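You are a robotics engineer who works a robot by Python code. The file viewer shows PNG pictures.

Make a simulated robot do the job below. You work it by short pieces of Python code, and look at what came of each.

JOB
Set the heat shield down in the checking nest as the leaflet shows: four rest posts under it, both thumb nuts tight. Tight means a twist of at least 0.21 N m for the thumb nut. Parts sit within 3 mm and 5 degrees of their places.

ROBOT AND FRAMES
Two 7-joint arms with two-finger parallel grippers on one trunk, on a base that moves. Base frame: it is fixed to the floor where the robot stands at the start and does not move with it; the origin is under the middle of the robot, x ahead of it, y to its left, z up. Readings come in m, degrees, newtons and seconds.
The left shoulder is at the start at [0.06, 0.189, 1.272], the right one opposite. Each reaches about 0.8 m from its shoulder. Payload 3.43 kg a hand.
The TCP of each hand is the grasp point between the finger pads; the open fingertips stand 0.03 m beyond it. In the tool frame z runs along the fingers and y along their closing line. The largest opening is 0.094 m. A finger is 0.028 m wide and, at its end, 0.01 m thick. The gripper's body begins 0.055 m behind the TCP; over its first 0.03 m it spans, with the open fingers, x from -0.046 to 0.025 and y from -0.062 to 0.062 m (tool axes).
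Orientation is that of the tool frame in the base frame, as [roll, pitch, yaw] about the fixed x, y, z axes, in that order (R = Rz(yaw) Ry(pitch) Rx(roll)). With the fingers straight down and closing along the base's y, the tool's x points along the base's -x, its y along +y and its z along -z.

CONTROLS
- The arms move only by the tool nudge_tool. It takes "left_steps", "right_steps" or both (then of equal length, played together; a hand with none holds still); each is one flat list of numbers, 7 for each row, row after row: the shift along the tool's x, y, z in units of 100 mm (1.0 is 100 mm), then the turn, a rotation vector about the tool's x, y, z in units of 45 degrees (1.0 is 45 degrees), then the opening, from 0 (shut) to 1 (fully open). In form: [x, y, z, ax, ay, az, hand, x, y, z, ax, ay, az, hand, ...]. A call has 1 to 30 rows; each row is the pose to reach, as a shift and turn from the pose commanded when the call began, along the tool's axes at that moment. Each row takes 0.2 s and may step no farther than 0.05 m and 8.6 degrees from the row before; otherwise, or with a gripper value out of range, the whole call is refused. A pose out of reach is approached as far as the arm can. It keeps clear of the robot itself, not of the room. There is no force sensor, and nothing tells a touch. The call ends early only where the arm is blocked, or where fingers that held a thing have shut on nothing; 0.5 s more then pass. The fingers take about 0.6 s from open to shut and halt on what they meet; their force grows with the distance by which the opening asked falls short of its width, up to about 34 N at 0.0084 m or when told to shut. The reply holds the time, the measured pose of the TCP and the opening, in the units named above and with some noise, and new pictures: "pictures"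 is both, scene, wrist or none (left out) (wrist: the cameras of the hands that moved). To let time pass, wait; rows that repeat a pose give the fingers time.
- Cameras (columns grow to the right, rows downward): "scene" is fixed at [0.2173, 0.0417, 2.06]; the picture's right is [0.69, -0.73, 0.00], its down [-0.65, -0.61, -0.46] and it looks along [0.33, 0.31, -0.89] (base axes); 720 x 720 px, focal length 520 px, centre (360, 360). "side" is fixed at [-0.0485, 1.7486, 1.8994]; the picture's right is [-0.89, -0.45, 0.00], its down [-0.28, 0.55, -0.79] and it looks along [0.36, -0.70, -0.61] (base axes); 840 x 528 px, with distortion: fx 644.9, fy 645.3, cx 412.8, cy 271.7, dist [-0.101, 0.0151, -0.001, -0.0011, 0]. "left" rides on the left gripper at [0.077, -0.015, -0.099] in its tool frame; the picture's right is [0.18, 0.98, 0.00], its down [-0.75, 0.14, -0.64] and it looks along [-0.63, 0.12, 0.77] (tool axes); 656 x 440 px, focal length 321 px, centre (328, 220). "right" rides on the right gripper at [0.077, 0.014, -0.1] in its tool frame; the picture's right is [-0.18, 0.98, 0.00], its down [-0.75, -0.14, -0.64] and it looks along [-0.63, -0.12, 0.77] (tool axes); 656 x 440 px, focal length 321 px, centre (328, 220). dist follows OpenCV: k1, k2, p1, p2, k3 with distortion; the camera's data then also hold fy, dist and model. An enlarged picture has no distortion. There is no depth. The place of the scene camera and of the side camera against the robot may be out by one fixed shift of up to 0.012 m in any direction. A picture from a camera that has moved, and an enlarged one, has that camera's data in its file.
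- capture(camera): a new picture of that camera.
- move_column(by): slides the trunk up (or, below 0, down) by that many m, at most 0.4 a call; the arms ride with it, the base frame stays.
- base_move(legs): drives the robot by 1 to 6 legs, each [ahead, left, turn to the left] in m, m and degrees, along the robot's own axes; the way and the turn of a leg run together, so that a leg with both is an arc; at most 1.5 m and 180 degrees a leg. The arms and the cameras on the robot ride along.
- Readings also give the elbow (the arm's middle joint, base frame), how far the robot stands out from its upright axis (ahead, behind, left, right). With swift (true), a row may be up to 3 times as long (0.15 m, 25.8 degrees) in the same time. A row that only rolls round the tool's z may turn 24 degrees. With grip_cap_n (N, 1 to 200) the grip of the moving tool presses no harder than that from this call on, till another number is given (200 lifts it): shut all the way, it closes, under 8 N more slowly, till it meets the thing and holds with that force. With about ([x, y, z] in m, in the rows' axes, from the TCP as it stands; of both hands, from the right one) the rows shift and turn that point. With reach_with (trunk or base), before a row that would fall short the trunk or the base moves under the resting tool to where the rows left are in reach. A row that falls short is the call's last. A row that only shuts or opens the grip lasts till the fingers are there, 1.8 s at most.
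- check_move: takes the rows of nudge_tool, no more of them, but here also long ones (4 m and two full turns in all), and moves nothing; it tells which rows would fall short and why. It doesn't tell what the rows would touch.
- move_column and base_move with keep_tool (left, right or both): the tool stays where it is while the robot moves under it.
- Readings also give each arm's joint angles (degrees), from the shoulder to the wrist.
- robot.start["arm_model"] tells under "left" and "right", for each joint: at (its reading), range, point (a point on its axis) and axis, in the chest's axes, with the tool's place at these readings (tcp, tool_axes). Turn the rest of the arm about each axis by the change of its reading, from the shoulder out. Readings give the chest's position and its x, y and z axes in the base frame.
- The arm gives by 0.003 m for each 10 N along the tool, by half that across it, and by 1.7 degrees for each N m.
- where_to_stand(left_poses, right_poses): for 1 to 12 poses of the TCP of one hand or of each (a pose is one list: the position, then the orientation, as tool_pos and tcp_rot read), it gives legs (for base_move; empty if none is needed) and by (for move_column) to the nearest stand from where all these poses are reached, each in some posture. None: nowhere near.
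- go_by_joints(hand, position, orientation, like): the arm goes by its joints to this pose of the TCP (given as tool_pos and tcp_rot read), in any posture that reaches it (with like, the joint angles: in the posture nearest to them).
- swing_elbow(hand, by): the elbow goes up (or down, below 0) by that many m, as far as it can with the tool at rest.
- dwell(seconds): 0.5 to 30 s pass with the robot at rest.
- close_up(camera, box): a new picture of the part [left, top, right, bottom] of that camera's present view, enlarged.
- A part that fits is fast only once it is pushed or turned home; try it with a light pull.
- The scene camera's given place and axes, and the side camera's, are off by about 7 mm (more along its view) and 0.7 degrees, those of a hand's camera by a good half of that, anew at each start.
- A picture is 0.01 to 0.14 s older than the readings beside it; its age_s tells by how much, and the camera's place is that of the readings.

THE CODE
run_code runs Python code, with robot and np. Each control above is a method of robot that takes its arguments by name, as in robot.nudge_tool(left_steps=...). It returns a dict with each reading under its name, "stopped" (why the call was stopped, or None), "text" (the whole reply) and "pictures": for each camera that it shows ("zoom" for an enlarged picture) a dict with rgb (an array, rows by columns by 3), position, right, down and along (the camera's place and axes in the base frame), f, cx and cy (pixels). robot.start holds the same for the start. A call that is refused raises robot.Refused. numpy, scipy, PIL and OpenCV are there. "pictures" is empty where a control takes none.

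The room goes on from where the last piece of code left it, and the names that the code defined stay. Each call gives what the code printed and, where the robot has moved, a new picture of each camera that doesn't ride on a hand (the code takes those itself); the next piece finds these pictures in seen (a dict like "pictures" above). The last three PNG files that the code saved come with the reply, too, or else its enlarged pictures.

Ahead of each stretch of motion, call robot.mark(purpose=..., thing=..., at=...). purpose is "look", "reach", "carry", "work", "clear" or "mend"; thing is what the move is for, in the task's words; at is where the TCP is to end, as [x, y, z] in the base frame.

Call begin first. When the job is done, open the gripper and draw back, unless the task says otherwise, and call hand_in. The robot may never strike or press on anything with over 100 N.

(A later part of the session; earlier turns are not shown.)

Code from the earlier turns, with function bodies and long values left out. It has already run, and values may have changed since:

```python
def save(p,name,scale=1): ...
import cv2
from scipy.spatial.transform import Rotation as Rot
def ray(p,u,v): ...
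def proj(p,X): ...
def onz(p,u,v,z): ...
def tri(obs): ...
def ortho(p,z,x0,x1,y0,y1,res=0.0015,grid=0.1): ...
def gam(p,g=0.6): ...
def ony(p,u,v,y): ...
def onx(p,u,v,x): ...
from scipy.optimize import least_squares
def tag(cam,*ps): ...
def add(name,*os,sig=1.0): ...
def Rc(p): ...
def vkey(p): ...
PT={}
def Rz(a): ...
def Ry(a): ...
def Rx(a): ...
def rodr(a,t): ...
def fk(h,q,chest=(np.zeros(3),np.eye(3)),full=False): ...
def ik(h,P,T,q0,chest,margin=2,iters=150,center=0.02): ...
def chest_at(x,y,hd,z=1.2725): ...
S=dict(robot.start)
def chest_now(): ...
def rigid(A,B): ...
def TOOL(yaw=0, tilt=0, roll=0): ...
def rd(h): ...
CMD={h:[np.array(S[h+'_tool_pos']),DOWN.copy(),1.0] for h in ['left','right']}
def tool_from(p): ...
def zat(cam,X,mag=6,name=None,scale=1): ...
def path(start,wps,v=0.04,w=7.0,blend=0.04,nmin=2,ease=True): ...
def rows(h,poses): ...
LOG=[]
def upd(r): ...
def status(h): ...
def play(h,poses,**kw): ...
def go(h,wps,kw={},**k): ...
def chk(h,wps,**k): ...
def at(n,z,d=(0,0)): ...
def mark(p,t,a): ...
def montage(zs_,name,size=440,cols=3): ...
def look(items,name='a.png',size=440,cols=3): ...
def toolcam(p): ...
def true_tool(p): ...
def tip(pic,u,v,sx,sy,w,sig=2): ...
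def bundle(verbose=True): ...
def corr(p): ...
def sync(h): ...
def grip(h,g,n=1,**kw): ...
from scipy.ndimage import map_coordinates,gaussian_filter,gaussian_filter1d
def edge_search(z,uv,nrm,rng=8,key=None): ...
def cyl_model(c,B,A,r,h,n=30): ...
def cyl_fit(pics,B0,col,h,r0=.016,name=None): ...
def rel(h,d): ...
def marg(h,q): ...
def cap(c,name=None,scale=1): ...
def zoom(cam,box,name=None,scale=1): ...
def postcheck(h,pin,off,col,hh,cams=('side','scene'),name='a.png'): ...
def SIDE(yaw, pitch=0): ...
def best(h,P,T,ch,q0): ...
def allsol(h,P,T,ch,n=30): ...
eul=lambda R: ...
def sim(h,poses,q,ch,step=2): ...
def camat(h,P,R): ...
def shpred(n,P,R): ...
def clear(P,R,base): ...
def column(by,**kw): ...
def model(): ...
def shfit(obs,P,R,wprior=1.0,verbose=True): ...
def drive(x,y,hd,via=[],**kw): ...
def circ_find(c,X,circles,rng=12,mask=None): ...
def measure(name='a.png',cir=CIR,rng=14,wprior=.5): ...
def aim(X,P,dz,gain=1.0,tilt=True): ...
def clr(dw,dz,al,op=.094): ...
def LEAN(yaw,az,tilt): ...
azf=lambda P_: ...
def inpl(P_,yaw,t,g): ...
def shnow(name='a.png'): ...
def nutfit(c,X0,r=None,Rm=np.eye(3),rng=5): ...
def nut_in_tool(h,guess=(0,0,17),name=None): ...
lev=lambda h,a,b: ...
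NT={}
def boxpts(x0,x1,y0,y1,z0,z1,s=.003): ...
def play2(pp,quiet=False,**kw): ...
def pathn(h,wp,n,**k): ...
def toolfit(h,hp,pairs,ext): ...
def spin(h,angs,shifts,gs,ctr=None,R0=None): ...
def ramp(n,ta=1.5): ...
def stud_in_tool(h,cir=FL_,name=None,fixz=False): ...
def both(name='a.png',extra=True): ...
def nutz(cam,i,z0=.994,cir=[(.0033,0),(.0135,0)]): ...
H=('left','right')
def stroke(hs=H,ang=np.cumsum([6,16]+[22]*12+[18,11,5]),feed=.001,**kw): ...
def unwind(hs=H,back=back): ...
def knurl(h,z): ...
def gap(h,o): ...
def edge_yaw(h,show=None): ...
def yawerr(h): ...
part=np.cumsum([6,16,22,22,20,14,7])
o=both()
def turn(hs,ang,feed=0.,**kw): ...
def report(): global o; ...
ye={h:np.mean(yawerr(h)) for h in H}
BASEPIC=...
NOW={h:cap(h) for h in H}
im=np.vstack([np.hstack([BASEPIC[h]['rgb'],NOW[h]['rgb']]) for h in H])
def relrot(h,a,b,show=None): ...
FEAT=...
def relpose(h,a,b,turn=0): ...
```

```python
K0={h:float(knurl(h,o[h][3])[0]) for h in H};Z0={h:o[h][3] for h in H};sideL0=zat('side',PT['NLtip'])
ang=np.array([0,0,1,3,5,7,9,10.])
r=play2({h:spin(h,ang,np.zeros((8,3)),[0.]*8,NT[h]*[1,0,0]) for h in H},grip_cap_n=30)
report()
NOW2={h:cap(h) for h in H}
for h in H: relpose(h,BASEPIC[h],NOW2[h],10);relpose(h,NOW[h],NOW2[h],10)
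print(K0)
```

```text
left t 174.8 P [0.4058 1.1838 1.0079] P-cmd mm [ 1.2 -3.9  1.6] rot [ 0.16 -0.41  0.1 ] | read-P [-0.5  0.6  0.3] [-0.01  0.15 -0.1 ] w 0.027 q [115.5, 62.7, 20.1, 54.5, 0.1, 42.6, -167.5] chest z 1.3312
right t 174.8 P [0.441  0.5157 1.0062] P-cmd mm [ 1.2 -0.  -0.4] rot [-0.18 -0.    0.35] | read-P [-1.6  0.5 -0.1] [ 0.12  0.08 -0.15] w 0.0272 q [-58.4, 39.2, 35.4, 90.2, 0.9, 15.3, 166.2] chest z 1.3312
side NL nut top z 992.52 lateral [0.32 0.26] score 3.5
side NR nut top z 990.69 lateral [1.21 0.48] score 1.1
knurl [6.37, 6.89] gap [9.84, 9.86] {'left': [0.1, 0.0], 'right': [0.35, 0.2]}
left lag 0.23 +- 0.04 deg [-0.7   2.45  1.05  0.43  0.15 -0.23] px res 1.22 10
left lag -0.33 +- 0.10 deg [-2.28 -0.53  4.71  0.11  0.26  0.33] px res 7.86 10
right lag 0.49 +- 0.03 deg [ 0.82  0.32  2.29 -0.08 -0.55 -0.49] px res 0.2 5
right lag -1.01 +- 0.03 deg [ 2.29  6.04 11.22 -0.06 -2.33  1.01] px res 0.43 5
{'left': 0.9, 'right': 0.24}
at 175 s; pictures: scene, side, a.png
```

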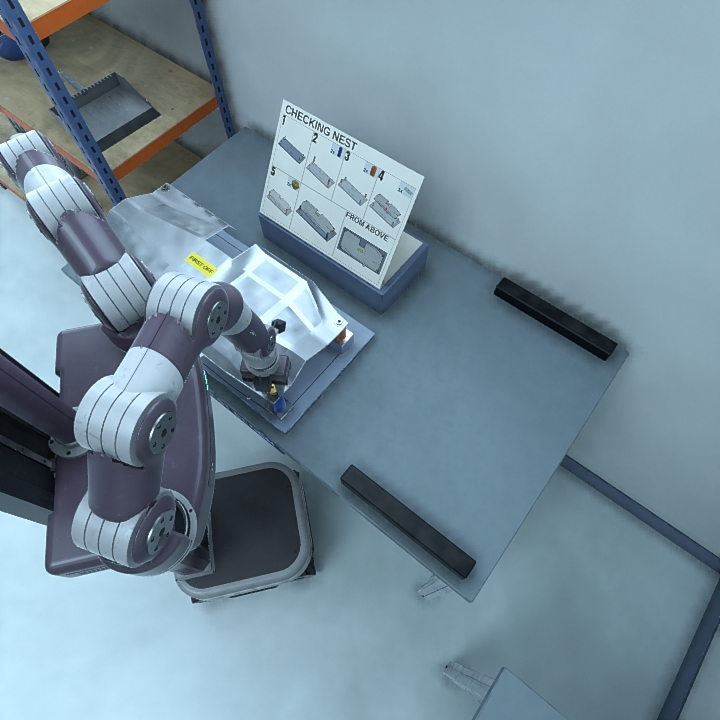

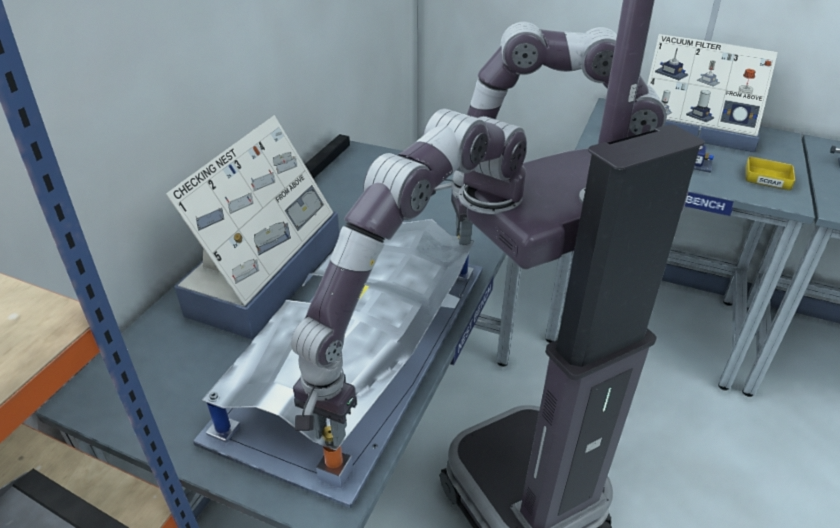

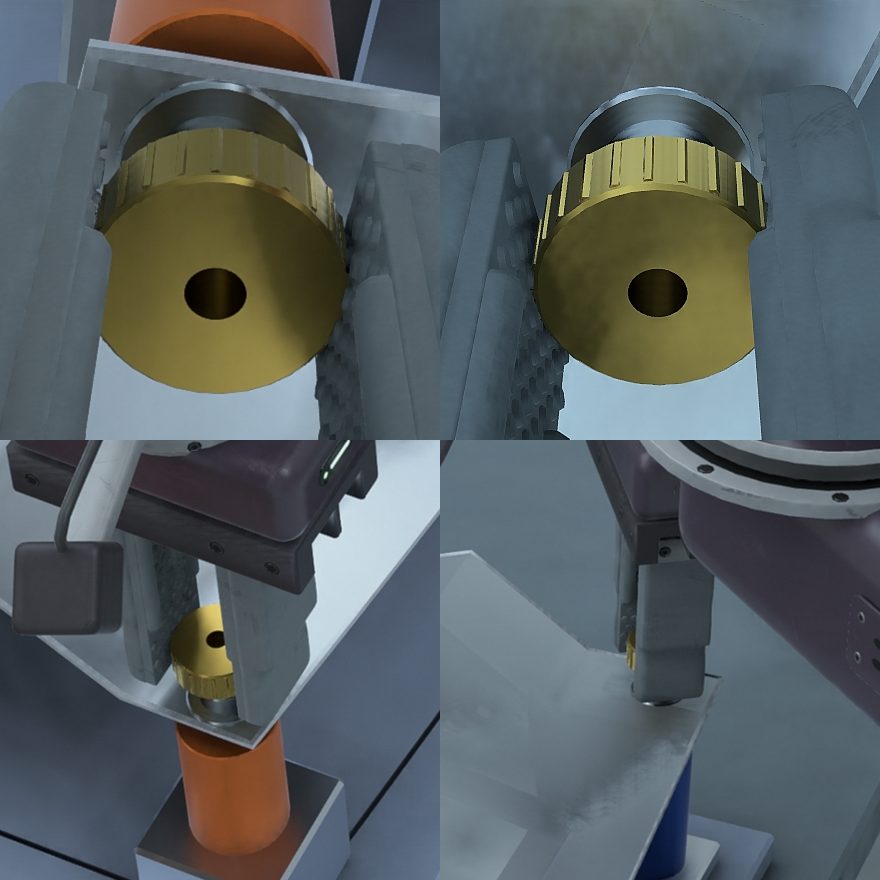

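```python
WF={h:np.array([onz(corr(BASEPIC[h]),u+.5,v+.5,z) for u,v,z in FEAT[h]]) for h in H}
def shots(h,boxes=None):
    if boxes is None:
        c=corr(cap(h));boxes=[]
        for W in WF[h]:
            u,v=proj(c,W);lim=(245+.12*(u-90)) if h=='left' else (245+.12*(560-u))
            ok=12<u<644 and 12<v and (v<lim-10 or u<45 or u>615) and v<428 and not(abs(u-328)<100+max(v-120,0)*.8 and v>105)
            if ok: l=int(np.clip(u-55,0,546));t=int(np.clip(v-37,0,366));boxes.append((W,[l,t,l+110,t+74]))
    return boxes,[zoom(h,b) for W,b in boxes]
def springback(h,A,B):
    P,R=true_tool(A[1][0]);ob=[]
    for (W,b),za_,zb_ in zip(A[0],A[1],B[1]):
        t=toolcam(za_);Y=R.T@(W-P);u,v=proj(t,Y).astype(int);l=int(np.clip(u-55,0,546));tp=int(np.clip(v-55,0,330))
        ga,gb=[gaussian_filter(np.sqrt(x['rgb'].astype(np.float32).mean(2)),1.5) for x in(za_,zb_)];ga=ga-gaussian_filter(ga,8);gb=gb-gaussian_filter(gb,8)
        gbp=cv2.copyMakeBorder(gb,50,50,50,50,cv2.BORDER_CONSTANT,value=0)
        m=cv2.matchTemplate(gbp[tp:tp+210,l:l+210],ga[tp:tp+110,l:l+110],cv2.TM_CCOEFF_NORMED);j,i=np.unravel_index(m.argmax(),m.shape)
        if m.max()>.7: ob.append((t,Y,np.array([i-50,j-50.])))
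    f=lambda x:np.concatenate([proj(t,(Y-x[:3]*1e-3)@Rot.from_rotvec(np.radians(x[3:])).as_matrix())-proj(t,Y)-d for t,Y,d in ob])
    s=least_squares(lambda x:np.r_[f(x)/.7,x/[1,1,1.5,.3,.3,2]],np.zeros(6),loss='soft_l1');cov=np.linalg.inv(s.jac.T@s.jac)
    print(h,'turned on clockwise by %.2f +- %.2f deg'%(s.x[5],cov[5,5]**.5),s.x.round(2),'n',len(ob),'res px',np.abs(f(s.x)).mean().round(2));return s.x[5]
A={h:shots(h) for h in H};q0={h:S[h+'_joint angles'] for h in H}
r=play2({h:[(CMD[h][0],CMD[h][1],.40)] for h in H})
B={h:shots(h,A[h][0]) for h in H}
for h in H: springback(h,A[h],B[h])
report()
```

```text
left t 175.4 P [0.4035 1.1824 1.0087] P-cmd mm [-1.1 -5.3  2.4] rot [ 0.13 -0.27  0.02] | read-P [-0.5  0.6 -0.7] [ 0.02  0.01 -0.02] w 0.038 q [115.6, 62.6, 20.2, 54.6, 0.1, 42.5, -167.6] chest z 1.3312
right t 175.4 P [0.4404 0.515  1.0064] P-cmd mm [ 0.7 -0.7 -0.2] rot [-0.25  0.03 -0.26] | read-P [ 0.7 -0.4 -0.3] [ 0.12 -0.01  0.06] w 0.0381 q [-58.4, 39.3, 35.4, 90.1, 0.6, 15.3, 166.9] chest z 1.3312
left turned on clockwise by -0.01 +- 0.02 deg [-0.78 -0.63  0.1   0.03 -0.07 -0.01] n 8 res px 0.42
right turned on clockwise by 0.44 +- 0.19 deg [-0.09  0.12  0.1  -0.02 -0.05  0.44] n 3 res px 0.06
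side NL nut top z 992.49 lateral [0.23 0.18] score 5.0
side NR nut top z 994.20 lateral [1.14 0.45] score 1.2
knurl [6.35, 6.6] gap [10.02, 9.98] {'left': [0.02, 0.0], 'right': [-0.26, -0.2]}
at 175 s; pictures: scene, side, a.png
```

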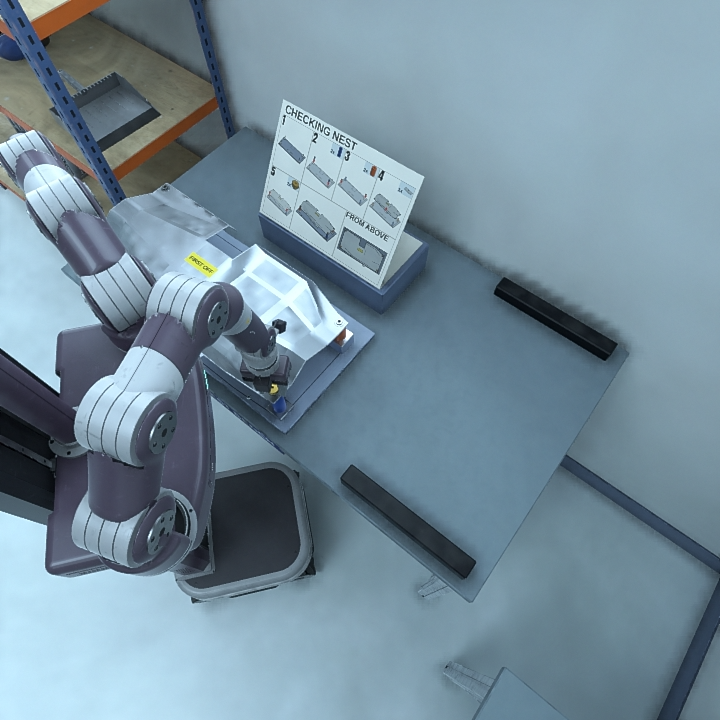

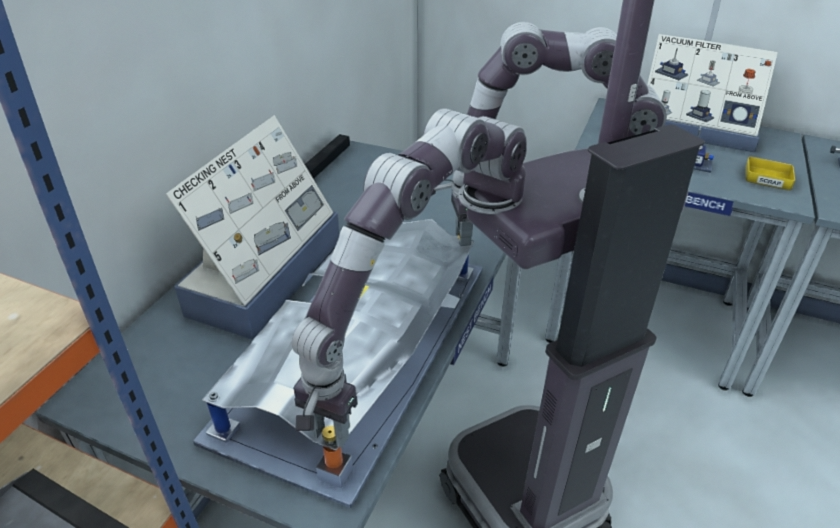

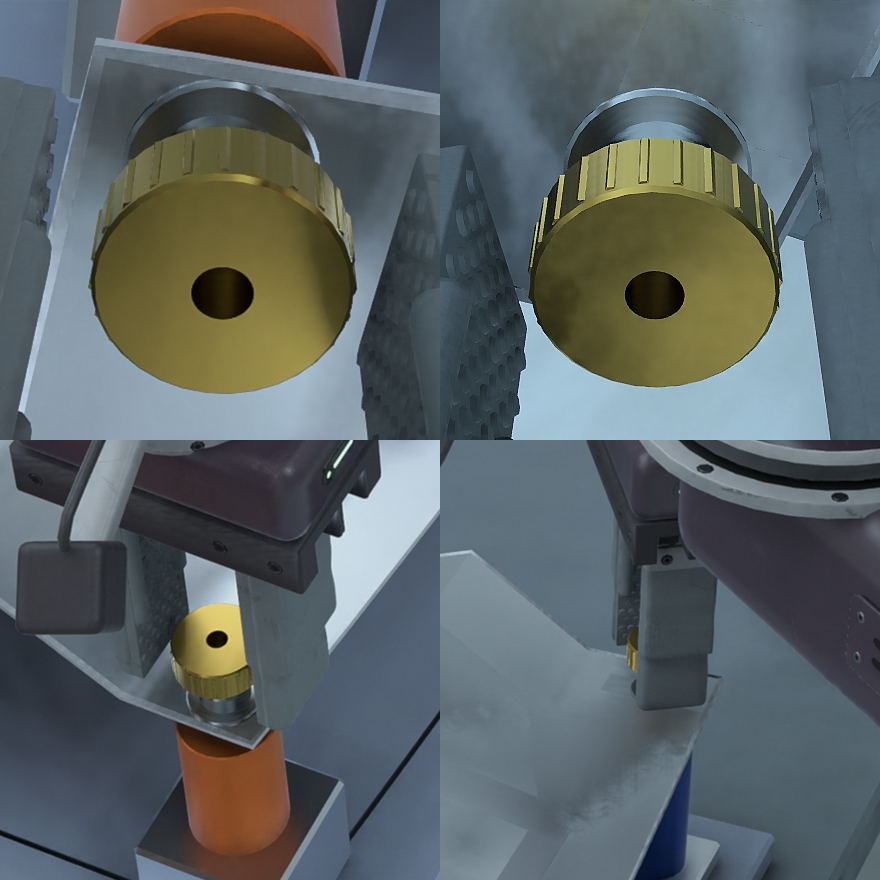

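```python
report()
mark('work','both thumb nuts',CMD['left'][0])
unwind(back=np.cumsum([6,16,20,20,14,6.]))
r=stroke(ang=np.cumsum([4,9,12,12,9,4.]),feed=0.,grip_cap_n=200)
print(r['stopped'], r['left_width'], r['right_width'], r['left_joint angles'], r['right_joint angles'])
report()
A2={h:shots(h) for h in H}
```

```text
side NL nut top z 992.50 lateral [0.27 0.22] score 5.0
side NR nut top z 993.62 lateral [2.98 1.19] score 1.2
knurl [6.25, 6.6] gap [10.05, 9.97] {'left': [0.02, 0.0], 'right': [-0.26, -0.2]}
left t 177.2 P [0.4048 1.1834 1.0077] P-cmd mm [ 0.3 -4.6  1.4] rot [ 0.39 -0.47 -0.01] | read-P [-0.8 -0.2 -0.1] [-0.05  0.11  0.01] w 0.0412 q [115.7, 62.6, 20.2, 54.7, 0.2, 42.3, -85.8] chest z 1.3312
right t 177.2 P [0.4402 0.5165 1.0061] P-cmd mm [ 1.   1.2 -0.5] rot [-0.36 -0.24  0.15] | read-P [ 0.5 -1.9  0.1] [-0.15  0.17 -0.05] w 0.0413 q [-58.5, 39.0, 35.9, 89.9, -0.3, 15.3, 85.7] chest z 1.3312
left t 179.3 P [0.4038 1.1841 1.0072] P-cmd mm [-0.5 -3.7  0.9] rot [ 0.01 -0.67  0.21] | read-P [ 0.5 -0.6  0.3] [ 0.03  0.02 -0.01] w 0.0266 q [115.7, 63.0, 20.0, 54.2, 0.4, 42.8, -135.8] chest z 1.3312
right t 179.3 P [0.4395 0.5154 1.0074] P-cmd mm [-0.3  0.1  0.8] rot [-0.24  0.12  0.15] | read-P [-1.1 -0.9 -1.5] [0.2  0.09 0.05] w 0.0267 q [-58.3, 39.3, 35.5, 90.0, 1.0, 15.6, 134.2] chest z 1.3312
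None 0.0266 0.0267 [115.7, 63.0, 20.0, 54.2, 0.4, 42.8, -135.8] [-58.3, 39.3, 35.5, 90.0, 1.0, 15.6, 134.2]
side NL nut top z 992.44 lateral [0.23 0.18] score 4.6
side NR nut top z 993.61 lateral [0.14 0.05] score 2.1
knurl [-3.19, -1.05] gap [10.17, 10.07] {'left': [0.21, 0.2], 'right': [0.15, 0.2]}
at 179 s; pictures: scene, side, a.png
```

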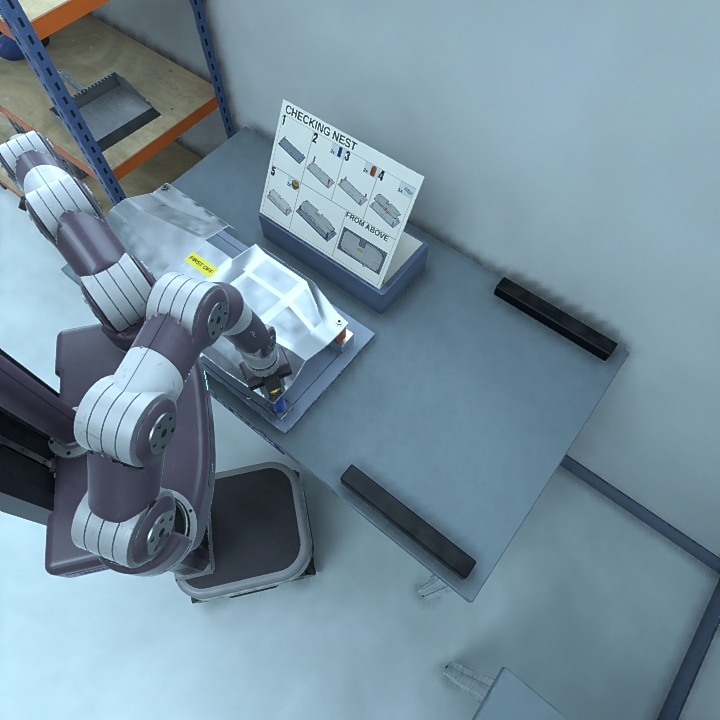

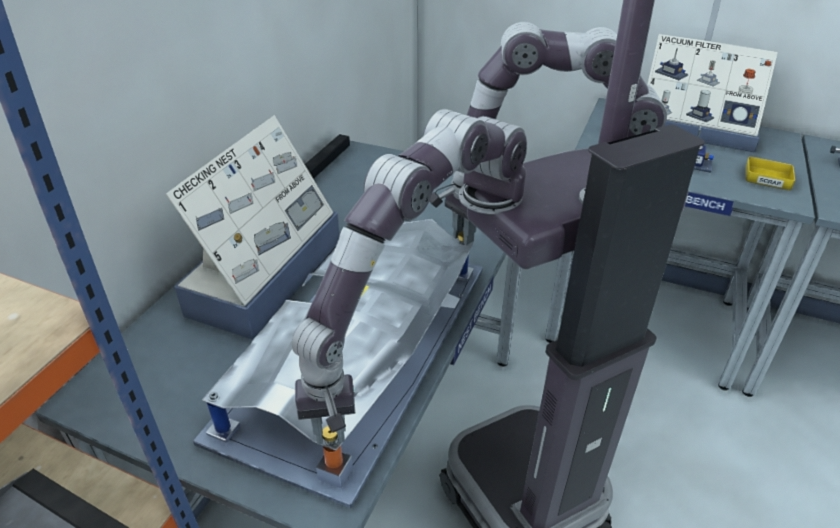

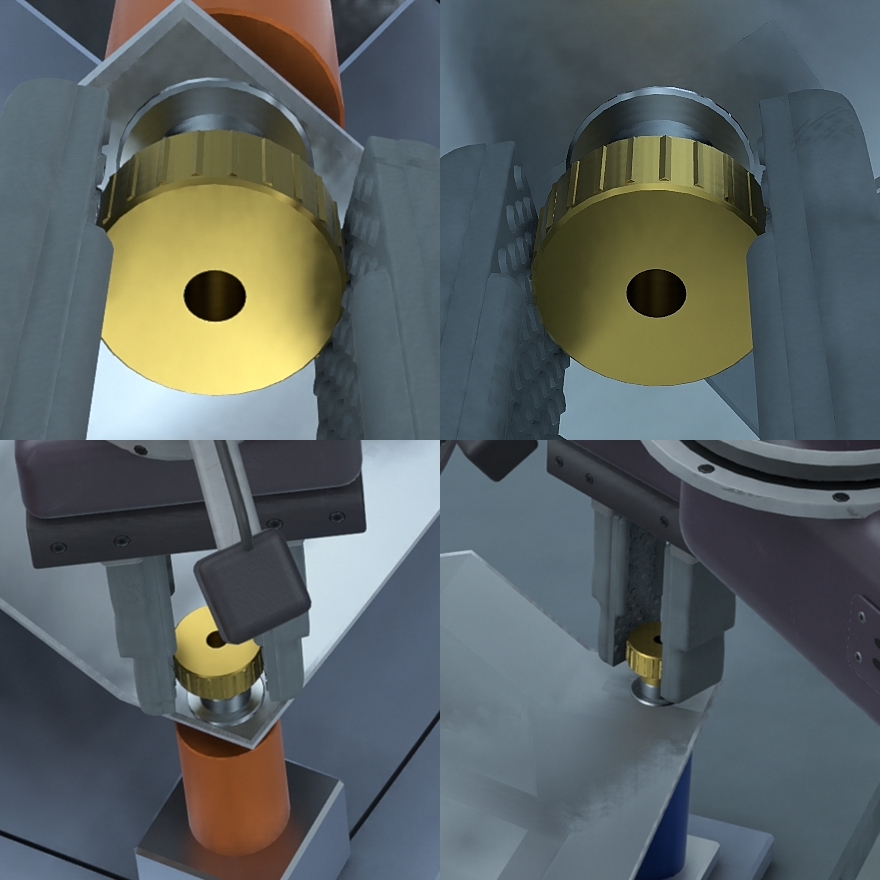

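```python
for i in range(3): nutz('side',2,.993)
print([yawerr(h) for h in H],[yawerr(h) for h in H])
```

```text
side NL nut top z 992.44 lateral [0.23 0.18] score 4.6
side NL nut top z 992.44 lateral [0.23 0.18] score 4.6
side NL nut top z 992.44 lateral [0.23 0.18] score 4.6
[[np.float64(0.21), np.float64(0.2)], [np.float64(0.15), np.float64(0.2)]] [[np.float64(0.21), np.float64(0.2)], [np.float64(0.15), np.float64(0.2)]]
at 179 s; pictures: 1070_zoom.png, 1072_zoom.png, 1074_zoom.png
```

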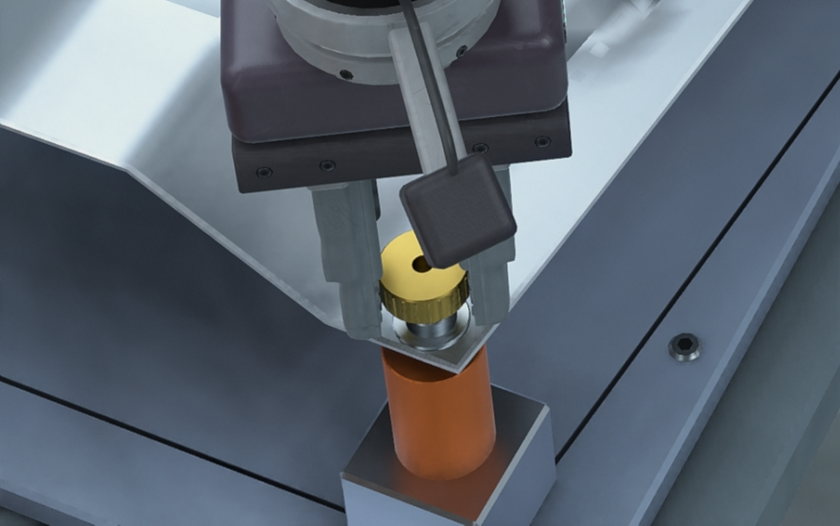

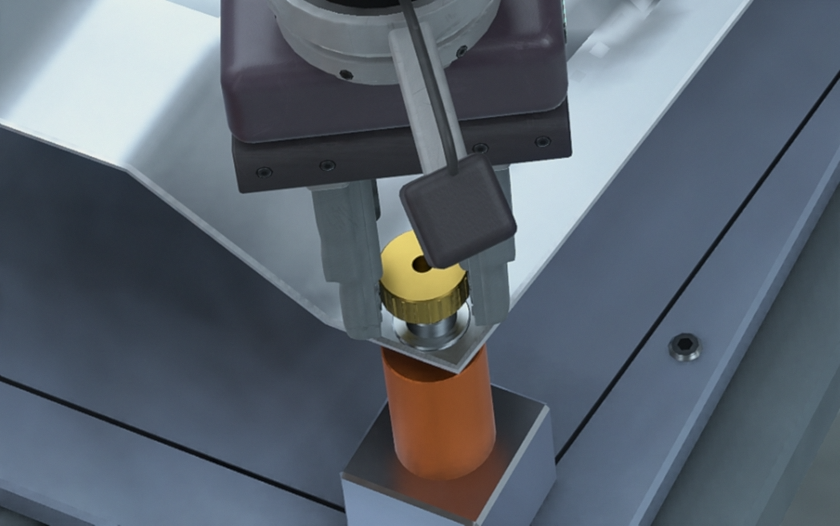

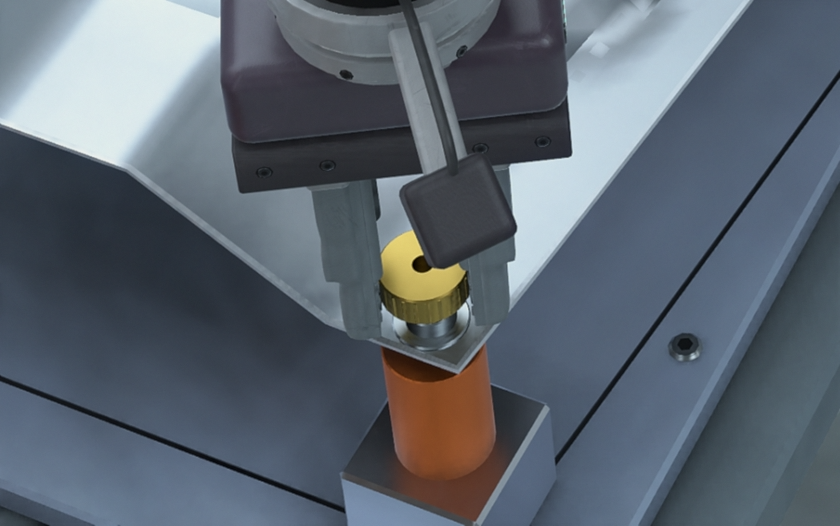

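```python
zA=zat('side',at('NLtip',.993));zB=zat('side',at('NRtip',.993))
r=turn(H,np.cumsum([6,10.5,6.]))
print(r['stopped'], r['left_width'], r['right_width'])
report()
A2={h:shots(h) for h in H}
```

```text
left t 180.2 P [0.404  1.1843 1.0074] P-cmd mm [-0.7 -3.6  1.1] rot [-0.09 -0.24  0.44] | read-P [ 1.2 -0.7  0.4] [ 0.04 -0.07 -0.04] w 0.0266 q [115.5, 63.2, 19.9, 54.0, 0.0, 43.0, -157.6] chest z 1.3312
right t 180.2 P [0.441  0.5145 1.0072] P-cmd mm [ 1.2 -0.8  0.6] rot [-0.36  0.25  0.26] | read-P [-2.6  0.  -1.1] [ 0.25 -0.02 -0.06] w 0.0269 q [-58.4, 39.3, 35.3, 90.1, 0.7, 15.7, 156.9] chest z 1.3312
None 0.0266 0.0269
side NL nut top z 992.50 lateral [0.25 0.2 ] score 4.8
side NR nut top z 991.51 lateral [3.39 1.35] score 1.4
knurl [6.46, 6.3] gap [10.03, 10.12] {'left': [0.44, 0.4], 'right': [0.26, 0.2]}
at 180 s; pictures: scene, side, a.png
```

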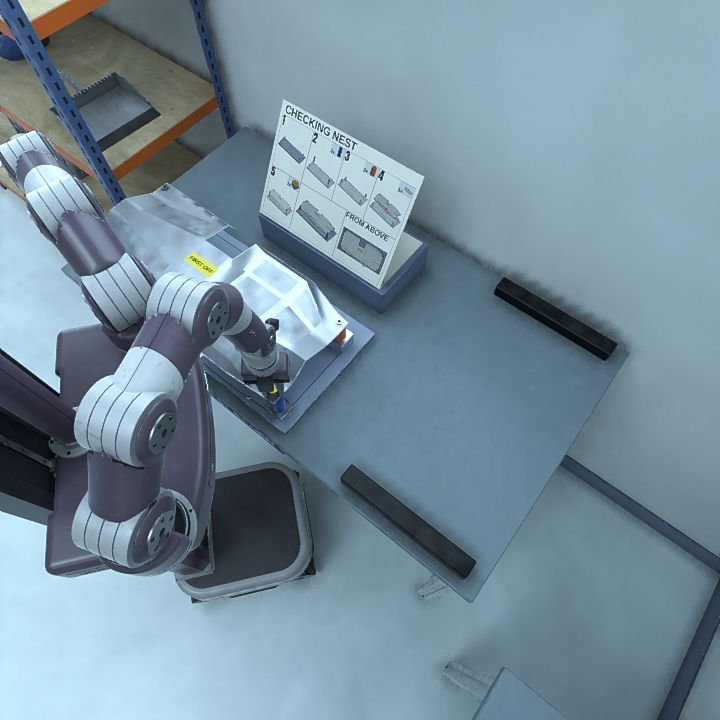

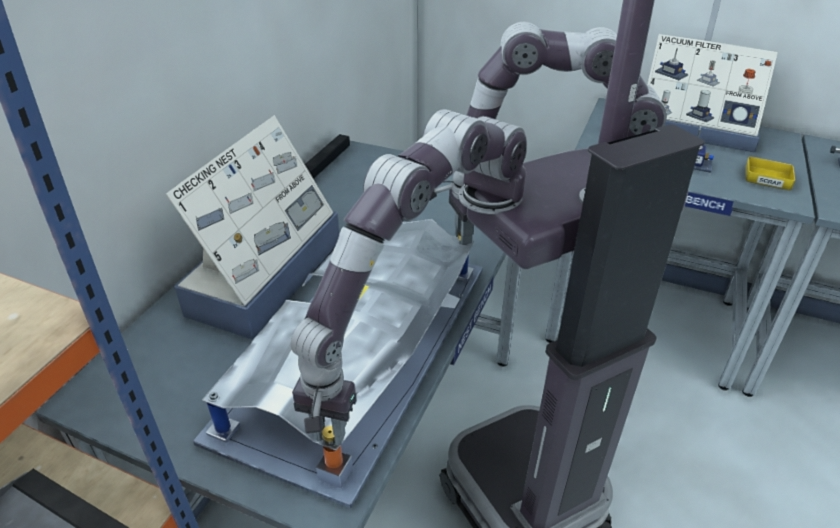

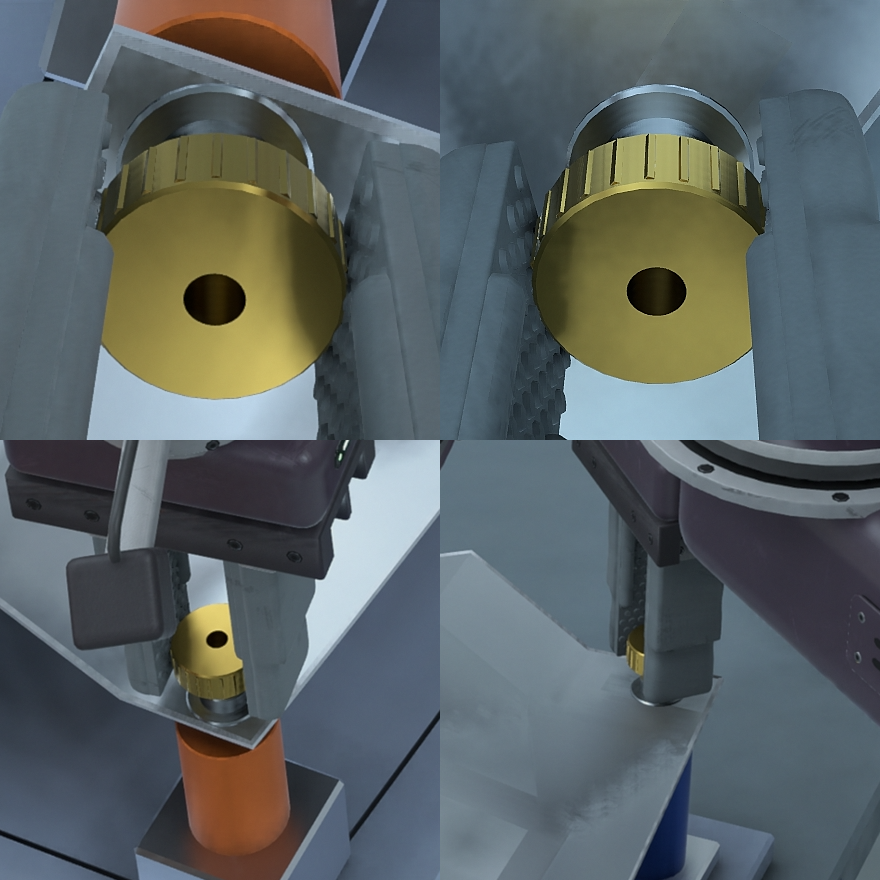

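```python
from PIL import Image
z1=zat('side',PT['FLtip']);z2=zat('side',PT['NLtip'])
z3=zoom('scene',[275,165,315,205]);z4=zoom('side',[222,225,282,263])
montage([(z1,proj(corr(z1),PT['FLtip'])),(z2,proj(corr(z2),PT['NLtip'])),(z3,(360,360)),(z4,(300,264))],'a.png',440,2)
print({k:np.round(v,4) for k,v in PT.items() if 'tip' in k})
```

```text
{'FLtip': array([0.6611, 1.1996, 0.964 ]), 'FRtip': array([0.6721, 0.5315, 0.9641]), 'NLtip': array([0.4051, 1.1817, 0.9821]), 'NRtip': array([0.4392, 0.5149, 0.9821]), 'tab_tip_far': array([0.667 , 0.3253, 0.8982]), 'tab_tip_near': array([0.6343, 0.3227, 0.8984])}
at 180 s; pictures: a.png
```

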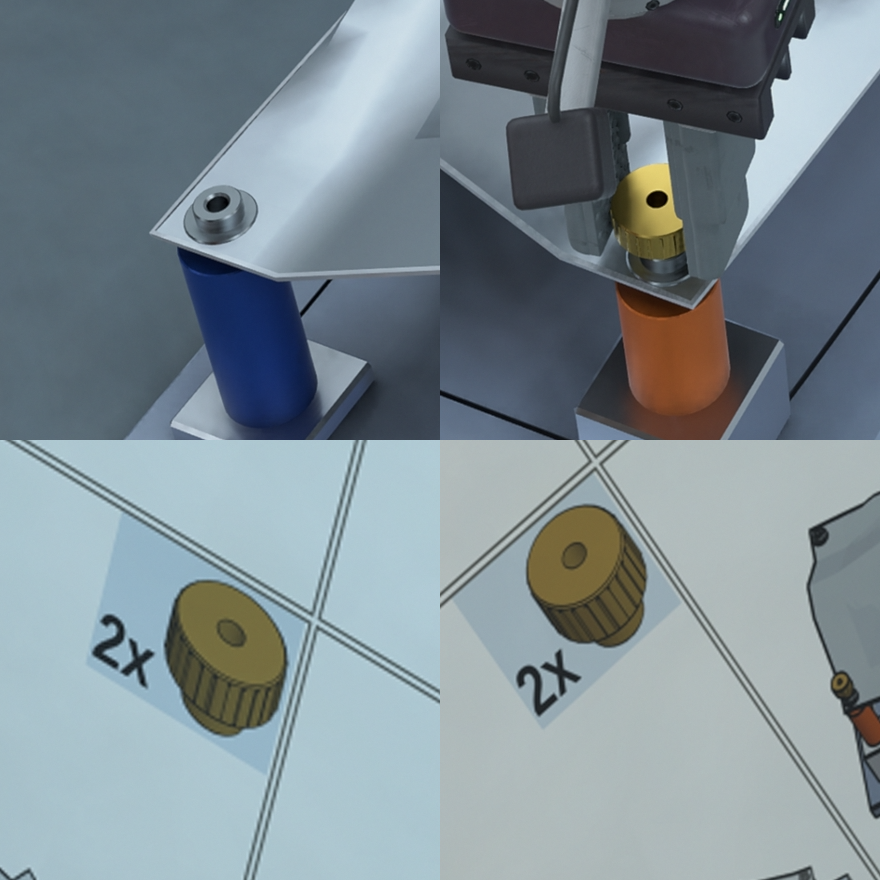

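```python
mark('clear','both thumb nuts',rel('left',[0,0,100]))
play2({h:[(CMD[h][0],CMD[h][1],.5)] for h in H})
for h in H: springback(h,A2[h],shots(h,A2[h][0]))
report()
for h in H:
    print(chk(h,[(rel(h,[0,0,100]),None,.8)]))
```

```text
left t 180.8 P [0.4028 1.183  1.008 ] P-cmd mm [-2.  -4.9  1.7] rot [-0.14 -0.13 -0.12] | read-P [ 2.5  0.7 -0.5] [0.06 0.01 0.02] w 0.0467 q [115.5, 63.2, 19.9, 54.0, 0.0, 43.1, -158.1] chest z 1.3312
right t 180.8 P [0.4411 0.5148 1.0079] P-cmd mm [ 1.3 -0.5  1.3] rot [ 0.03 -0.05  0.12] | read-P [-1.9 -0.2 -1.5] [ 0.01 -0.01  0.08] w 0.0466 q [-58.2, 39.0, 35.5, 90.3, 1.2, 15.1, 156.3] chest z 1.3312
left turned on clockwise by 0.54 +- 0.02 deg [ 0.05  0.31  0.42  0.05 -0.1   0.54] n 10 res px 0.6
right turned on clockwise by 0.06 +- 0.02 deg [ 0.23  1.02 -0.13 -0.    0.33  0.06] n 4 res px 0.16
side NL nut top z 992.51 lateral [0.15 0.12] score 6.4
side NR nut top z 994.02 lateral [0.78 0.31] score 1.8
knurl [5.82, 6.37] gap [10.25, 10.03] {'left': [-0.12, -0.1], 'right': [0.12, 0.2]}
5 every row is in reach
None
5 every row is in reach
None
at 181 s; pictures: scene, side, a.png
```

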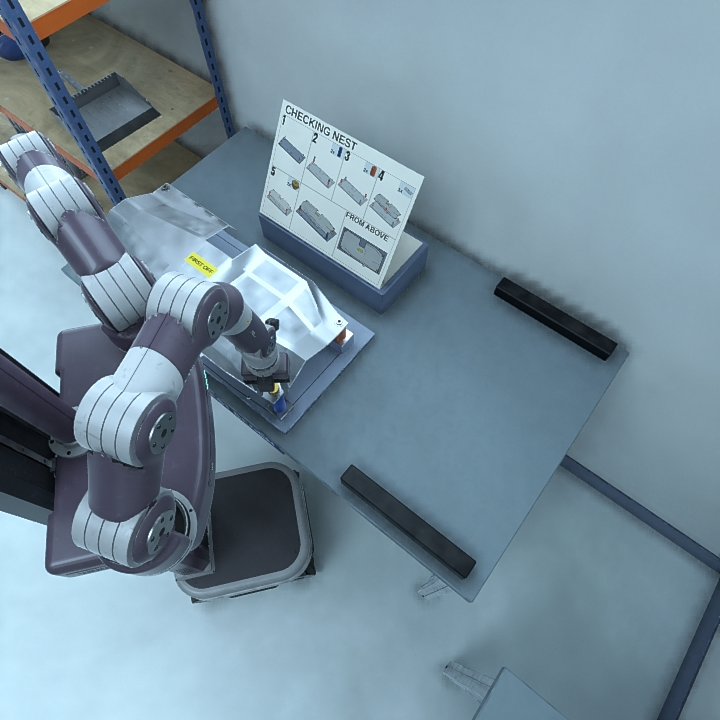

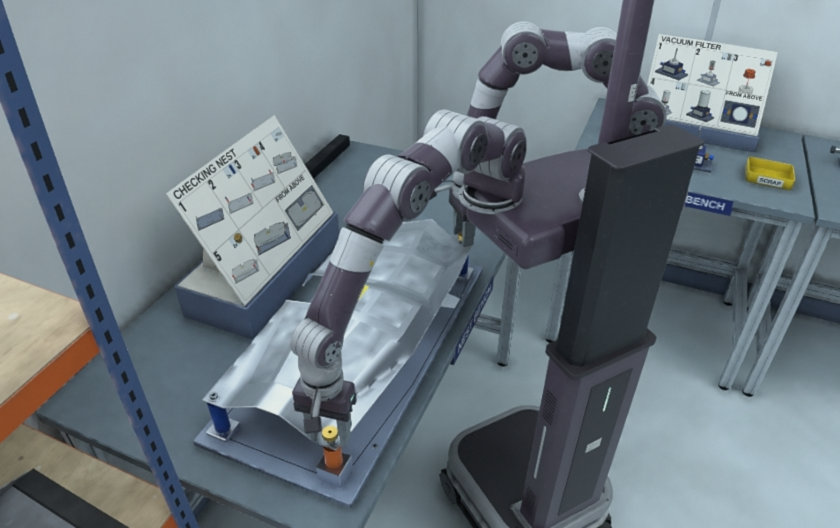

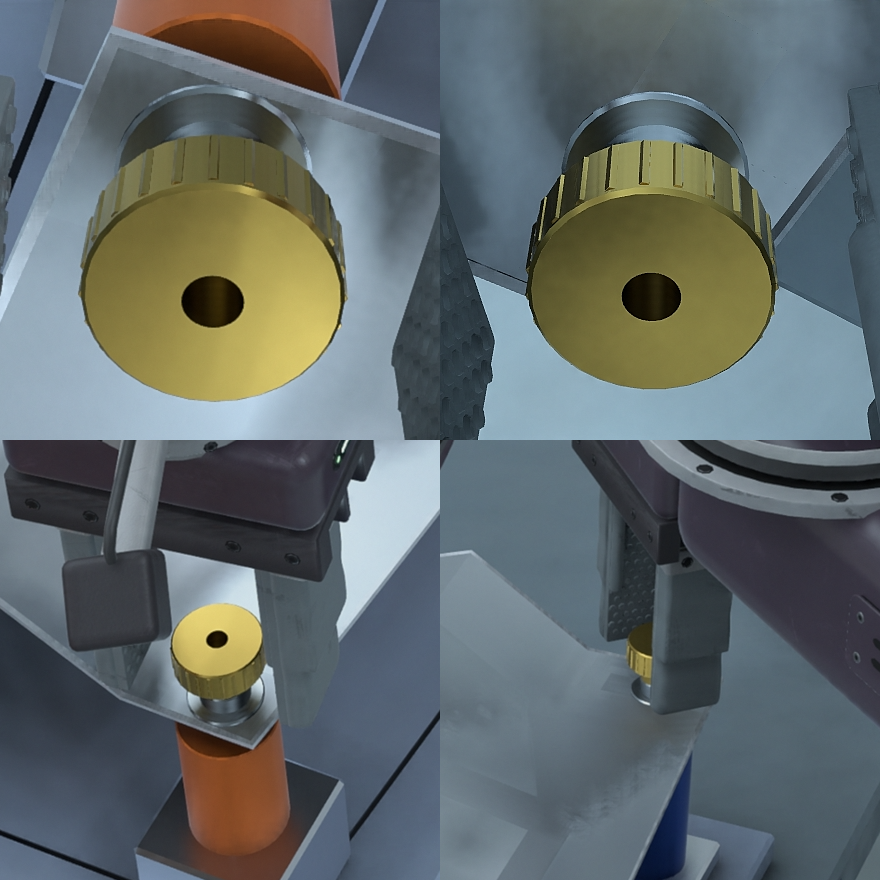

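```python
mark('clear','both thumb nuts',rel('left',[0,0,105]))
pp={h:pathn(h,[(rel(h,[0,0,105]),None,.8)],6) for h in H}
print(robot.check_move(**{h+'_steps':rows(h,pp[h]) for h in H})['text'][:300])
r=play2(pp)
print(r['stopped'])
shnow()
nutz('side',2,.993);nutz('side',0,.993)
zz=[]
for cam,n in (('side','NLtip'),('side','NRtip'),('side','FLtip'),('scene','FRtip')):
    z=zat(cam,PT[n]);zz.append((z,proj(corr(z),PT[n]-[0,0,.01])))
montage(zz,'a.png',440,2)
```

```text
every row is in reach
left t 182.5 P [0.4043 1.1831 1.1123] P-cmd mm [-0.5 -4.8  1. ] rot [-0.09 -0.24 -0.13] | read-P [-0.7  1.8 -0.2] [ 0.22  0.06 -0.17] w 0.0738 q [115.6, 49.3, 18.6, 61.3, -0.1, 50.8, -158.3] chest z 1.3312
right t 182.5 P [0.4417 0.5161 1.1105] P-cmd mm [ 1.9  0.8 -1.1] rot [-0.17 -0.04  0.04] | read-P [-1.5  0.6  0.6] [0.21 0.13 0.16] w 0.0737 q [-58.2, 23.8, 30.6, 98.5, 0.7, 27.2, 157.0] chest z 1.3312
None
scene NR [-4.8 -4.6] 2.2
scene FR [-0.5  0.5] 4.9
side NL [-6.7  6.3] 1.9
side FL [1.4 0.8] 3.7
scene FL [-1.1  0.7] 3.9
side NL nut top z 992.45 lateral [0.25 0.2 ] score 6.4
side NR nut top z 993.47 lateral [-0.02 -0.01] score 4.1
at 182 s; pictures: scene, side, a.png
```

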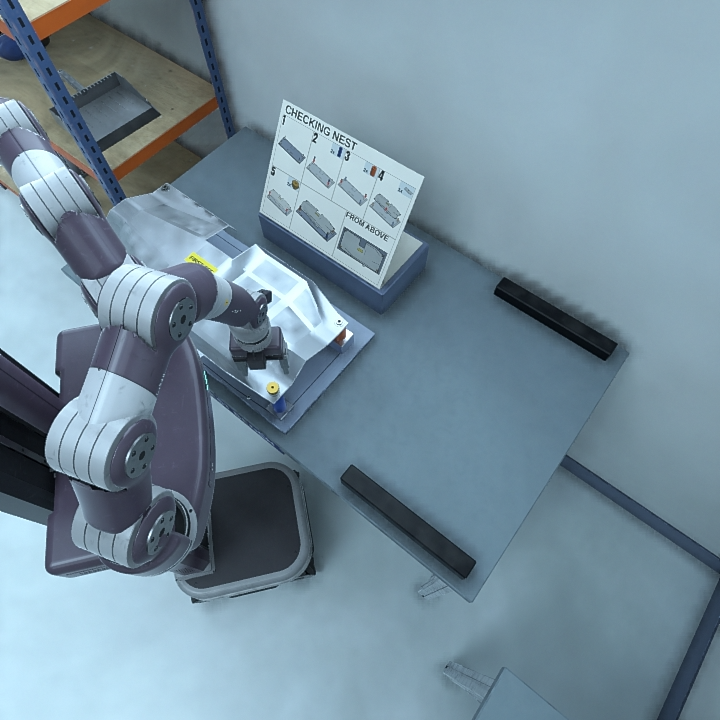

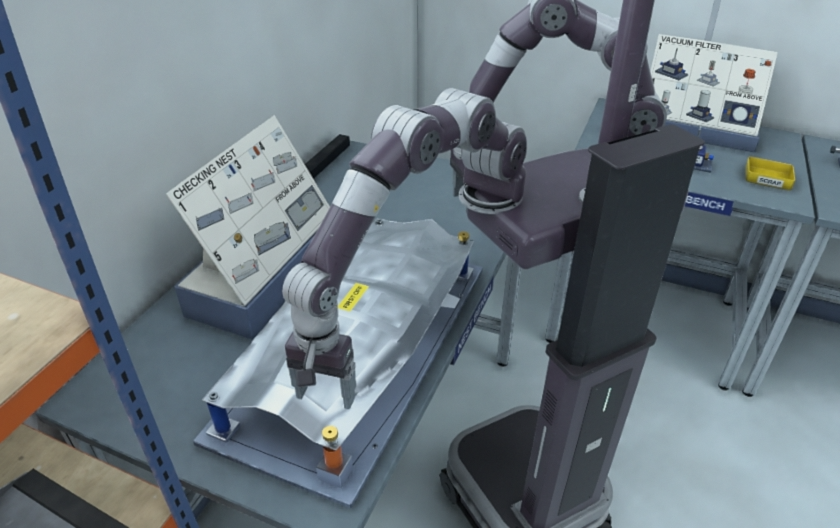

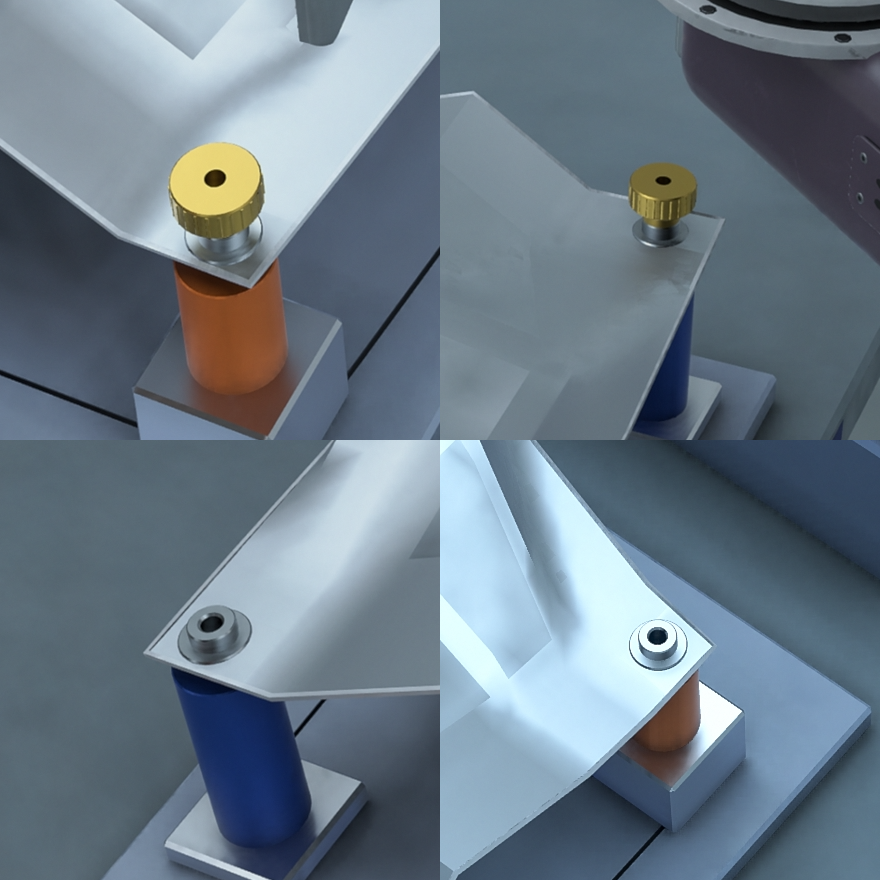

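```python
try: nutz('scene',0,.993)
except Exception as e: print(e)
z=zat('side',PT['NRtip']);u,v=proj(corr(z),PT['NRtip']).astype(int)
a=Image.fromarray(z['rgb'][v-70:v+70,u-70:u+70]).resize((720,720),Image.LANCZOS)
b=Image.fromarray(zoom('scene',[275,175,395,295])['rgb']).resize((720,720))
m=Image.new('RGB',(1440,720));m.paste(a,(0,0));m.paste(b,(720,0));m.save('a.png')
Image.fromarray(zoom('side',[110,190,590,492])['rgb']).save('b.png')
Image.fromarray(np.hstack([robot.start['pictures']['scene']['rgb'],cap('scene')['rgb']])).save('c.png')
```

```text
scene NR nut top z 992.20 lateral [-0.05  0.02] score 6.5
at 182 s; pictures: a.png, b.png, c.png
```

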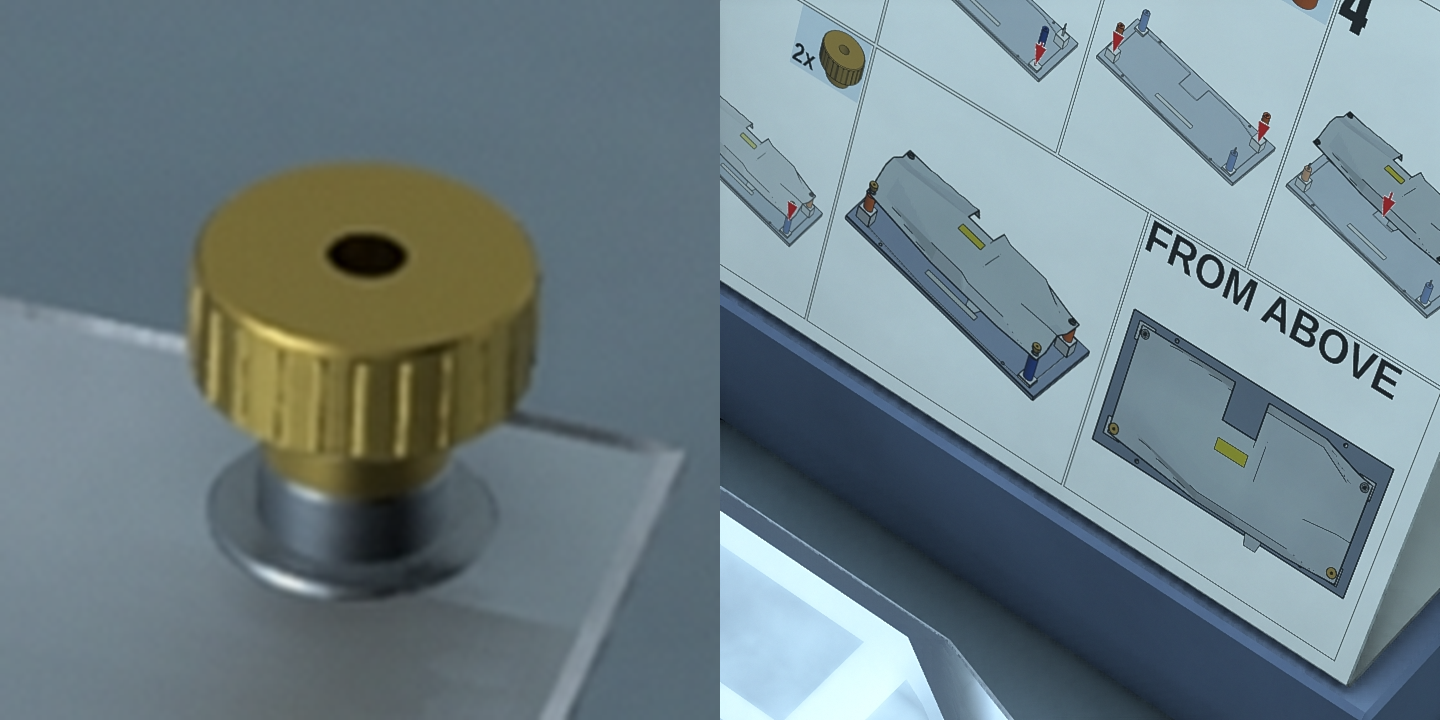

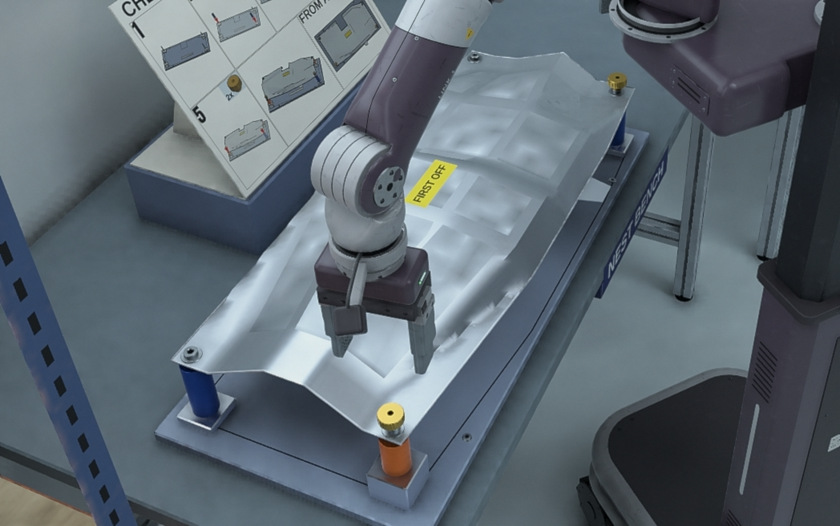

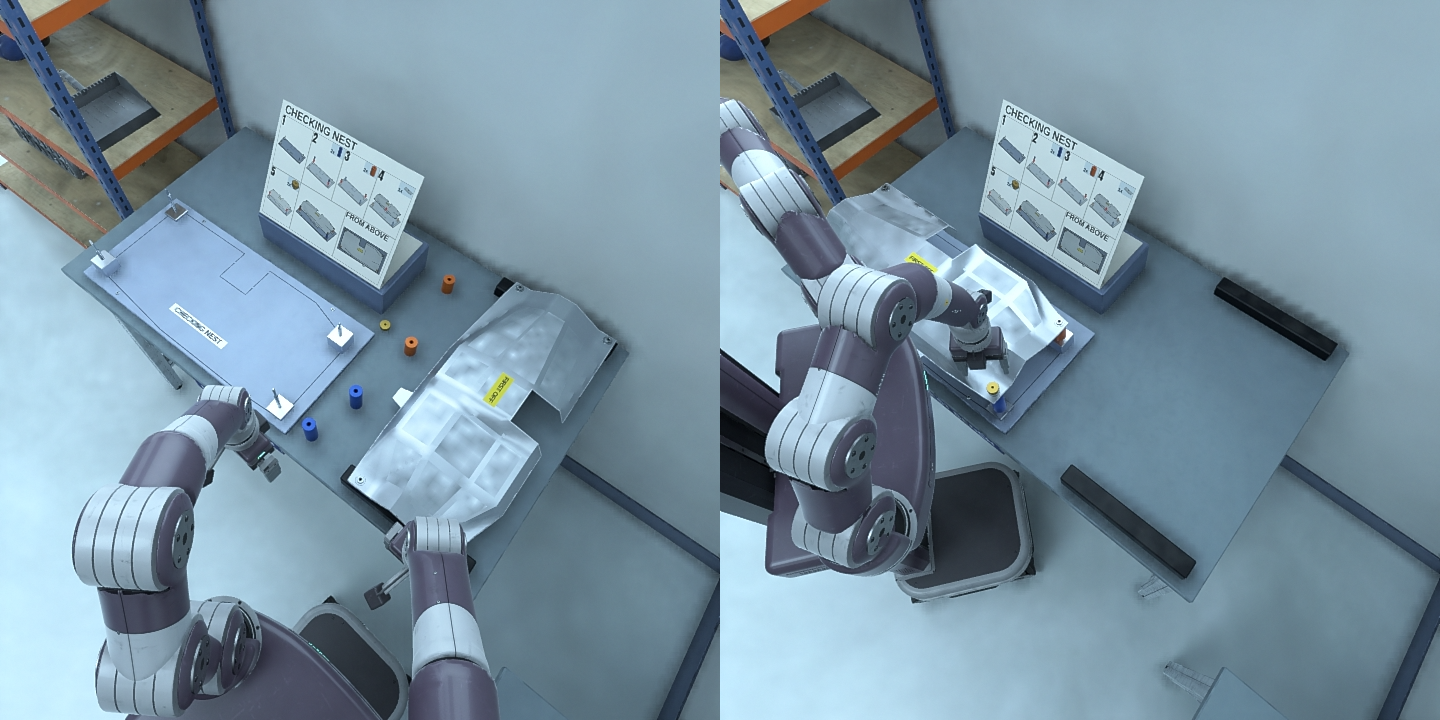

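Request:
hand_in()

```text
Handed in.
```

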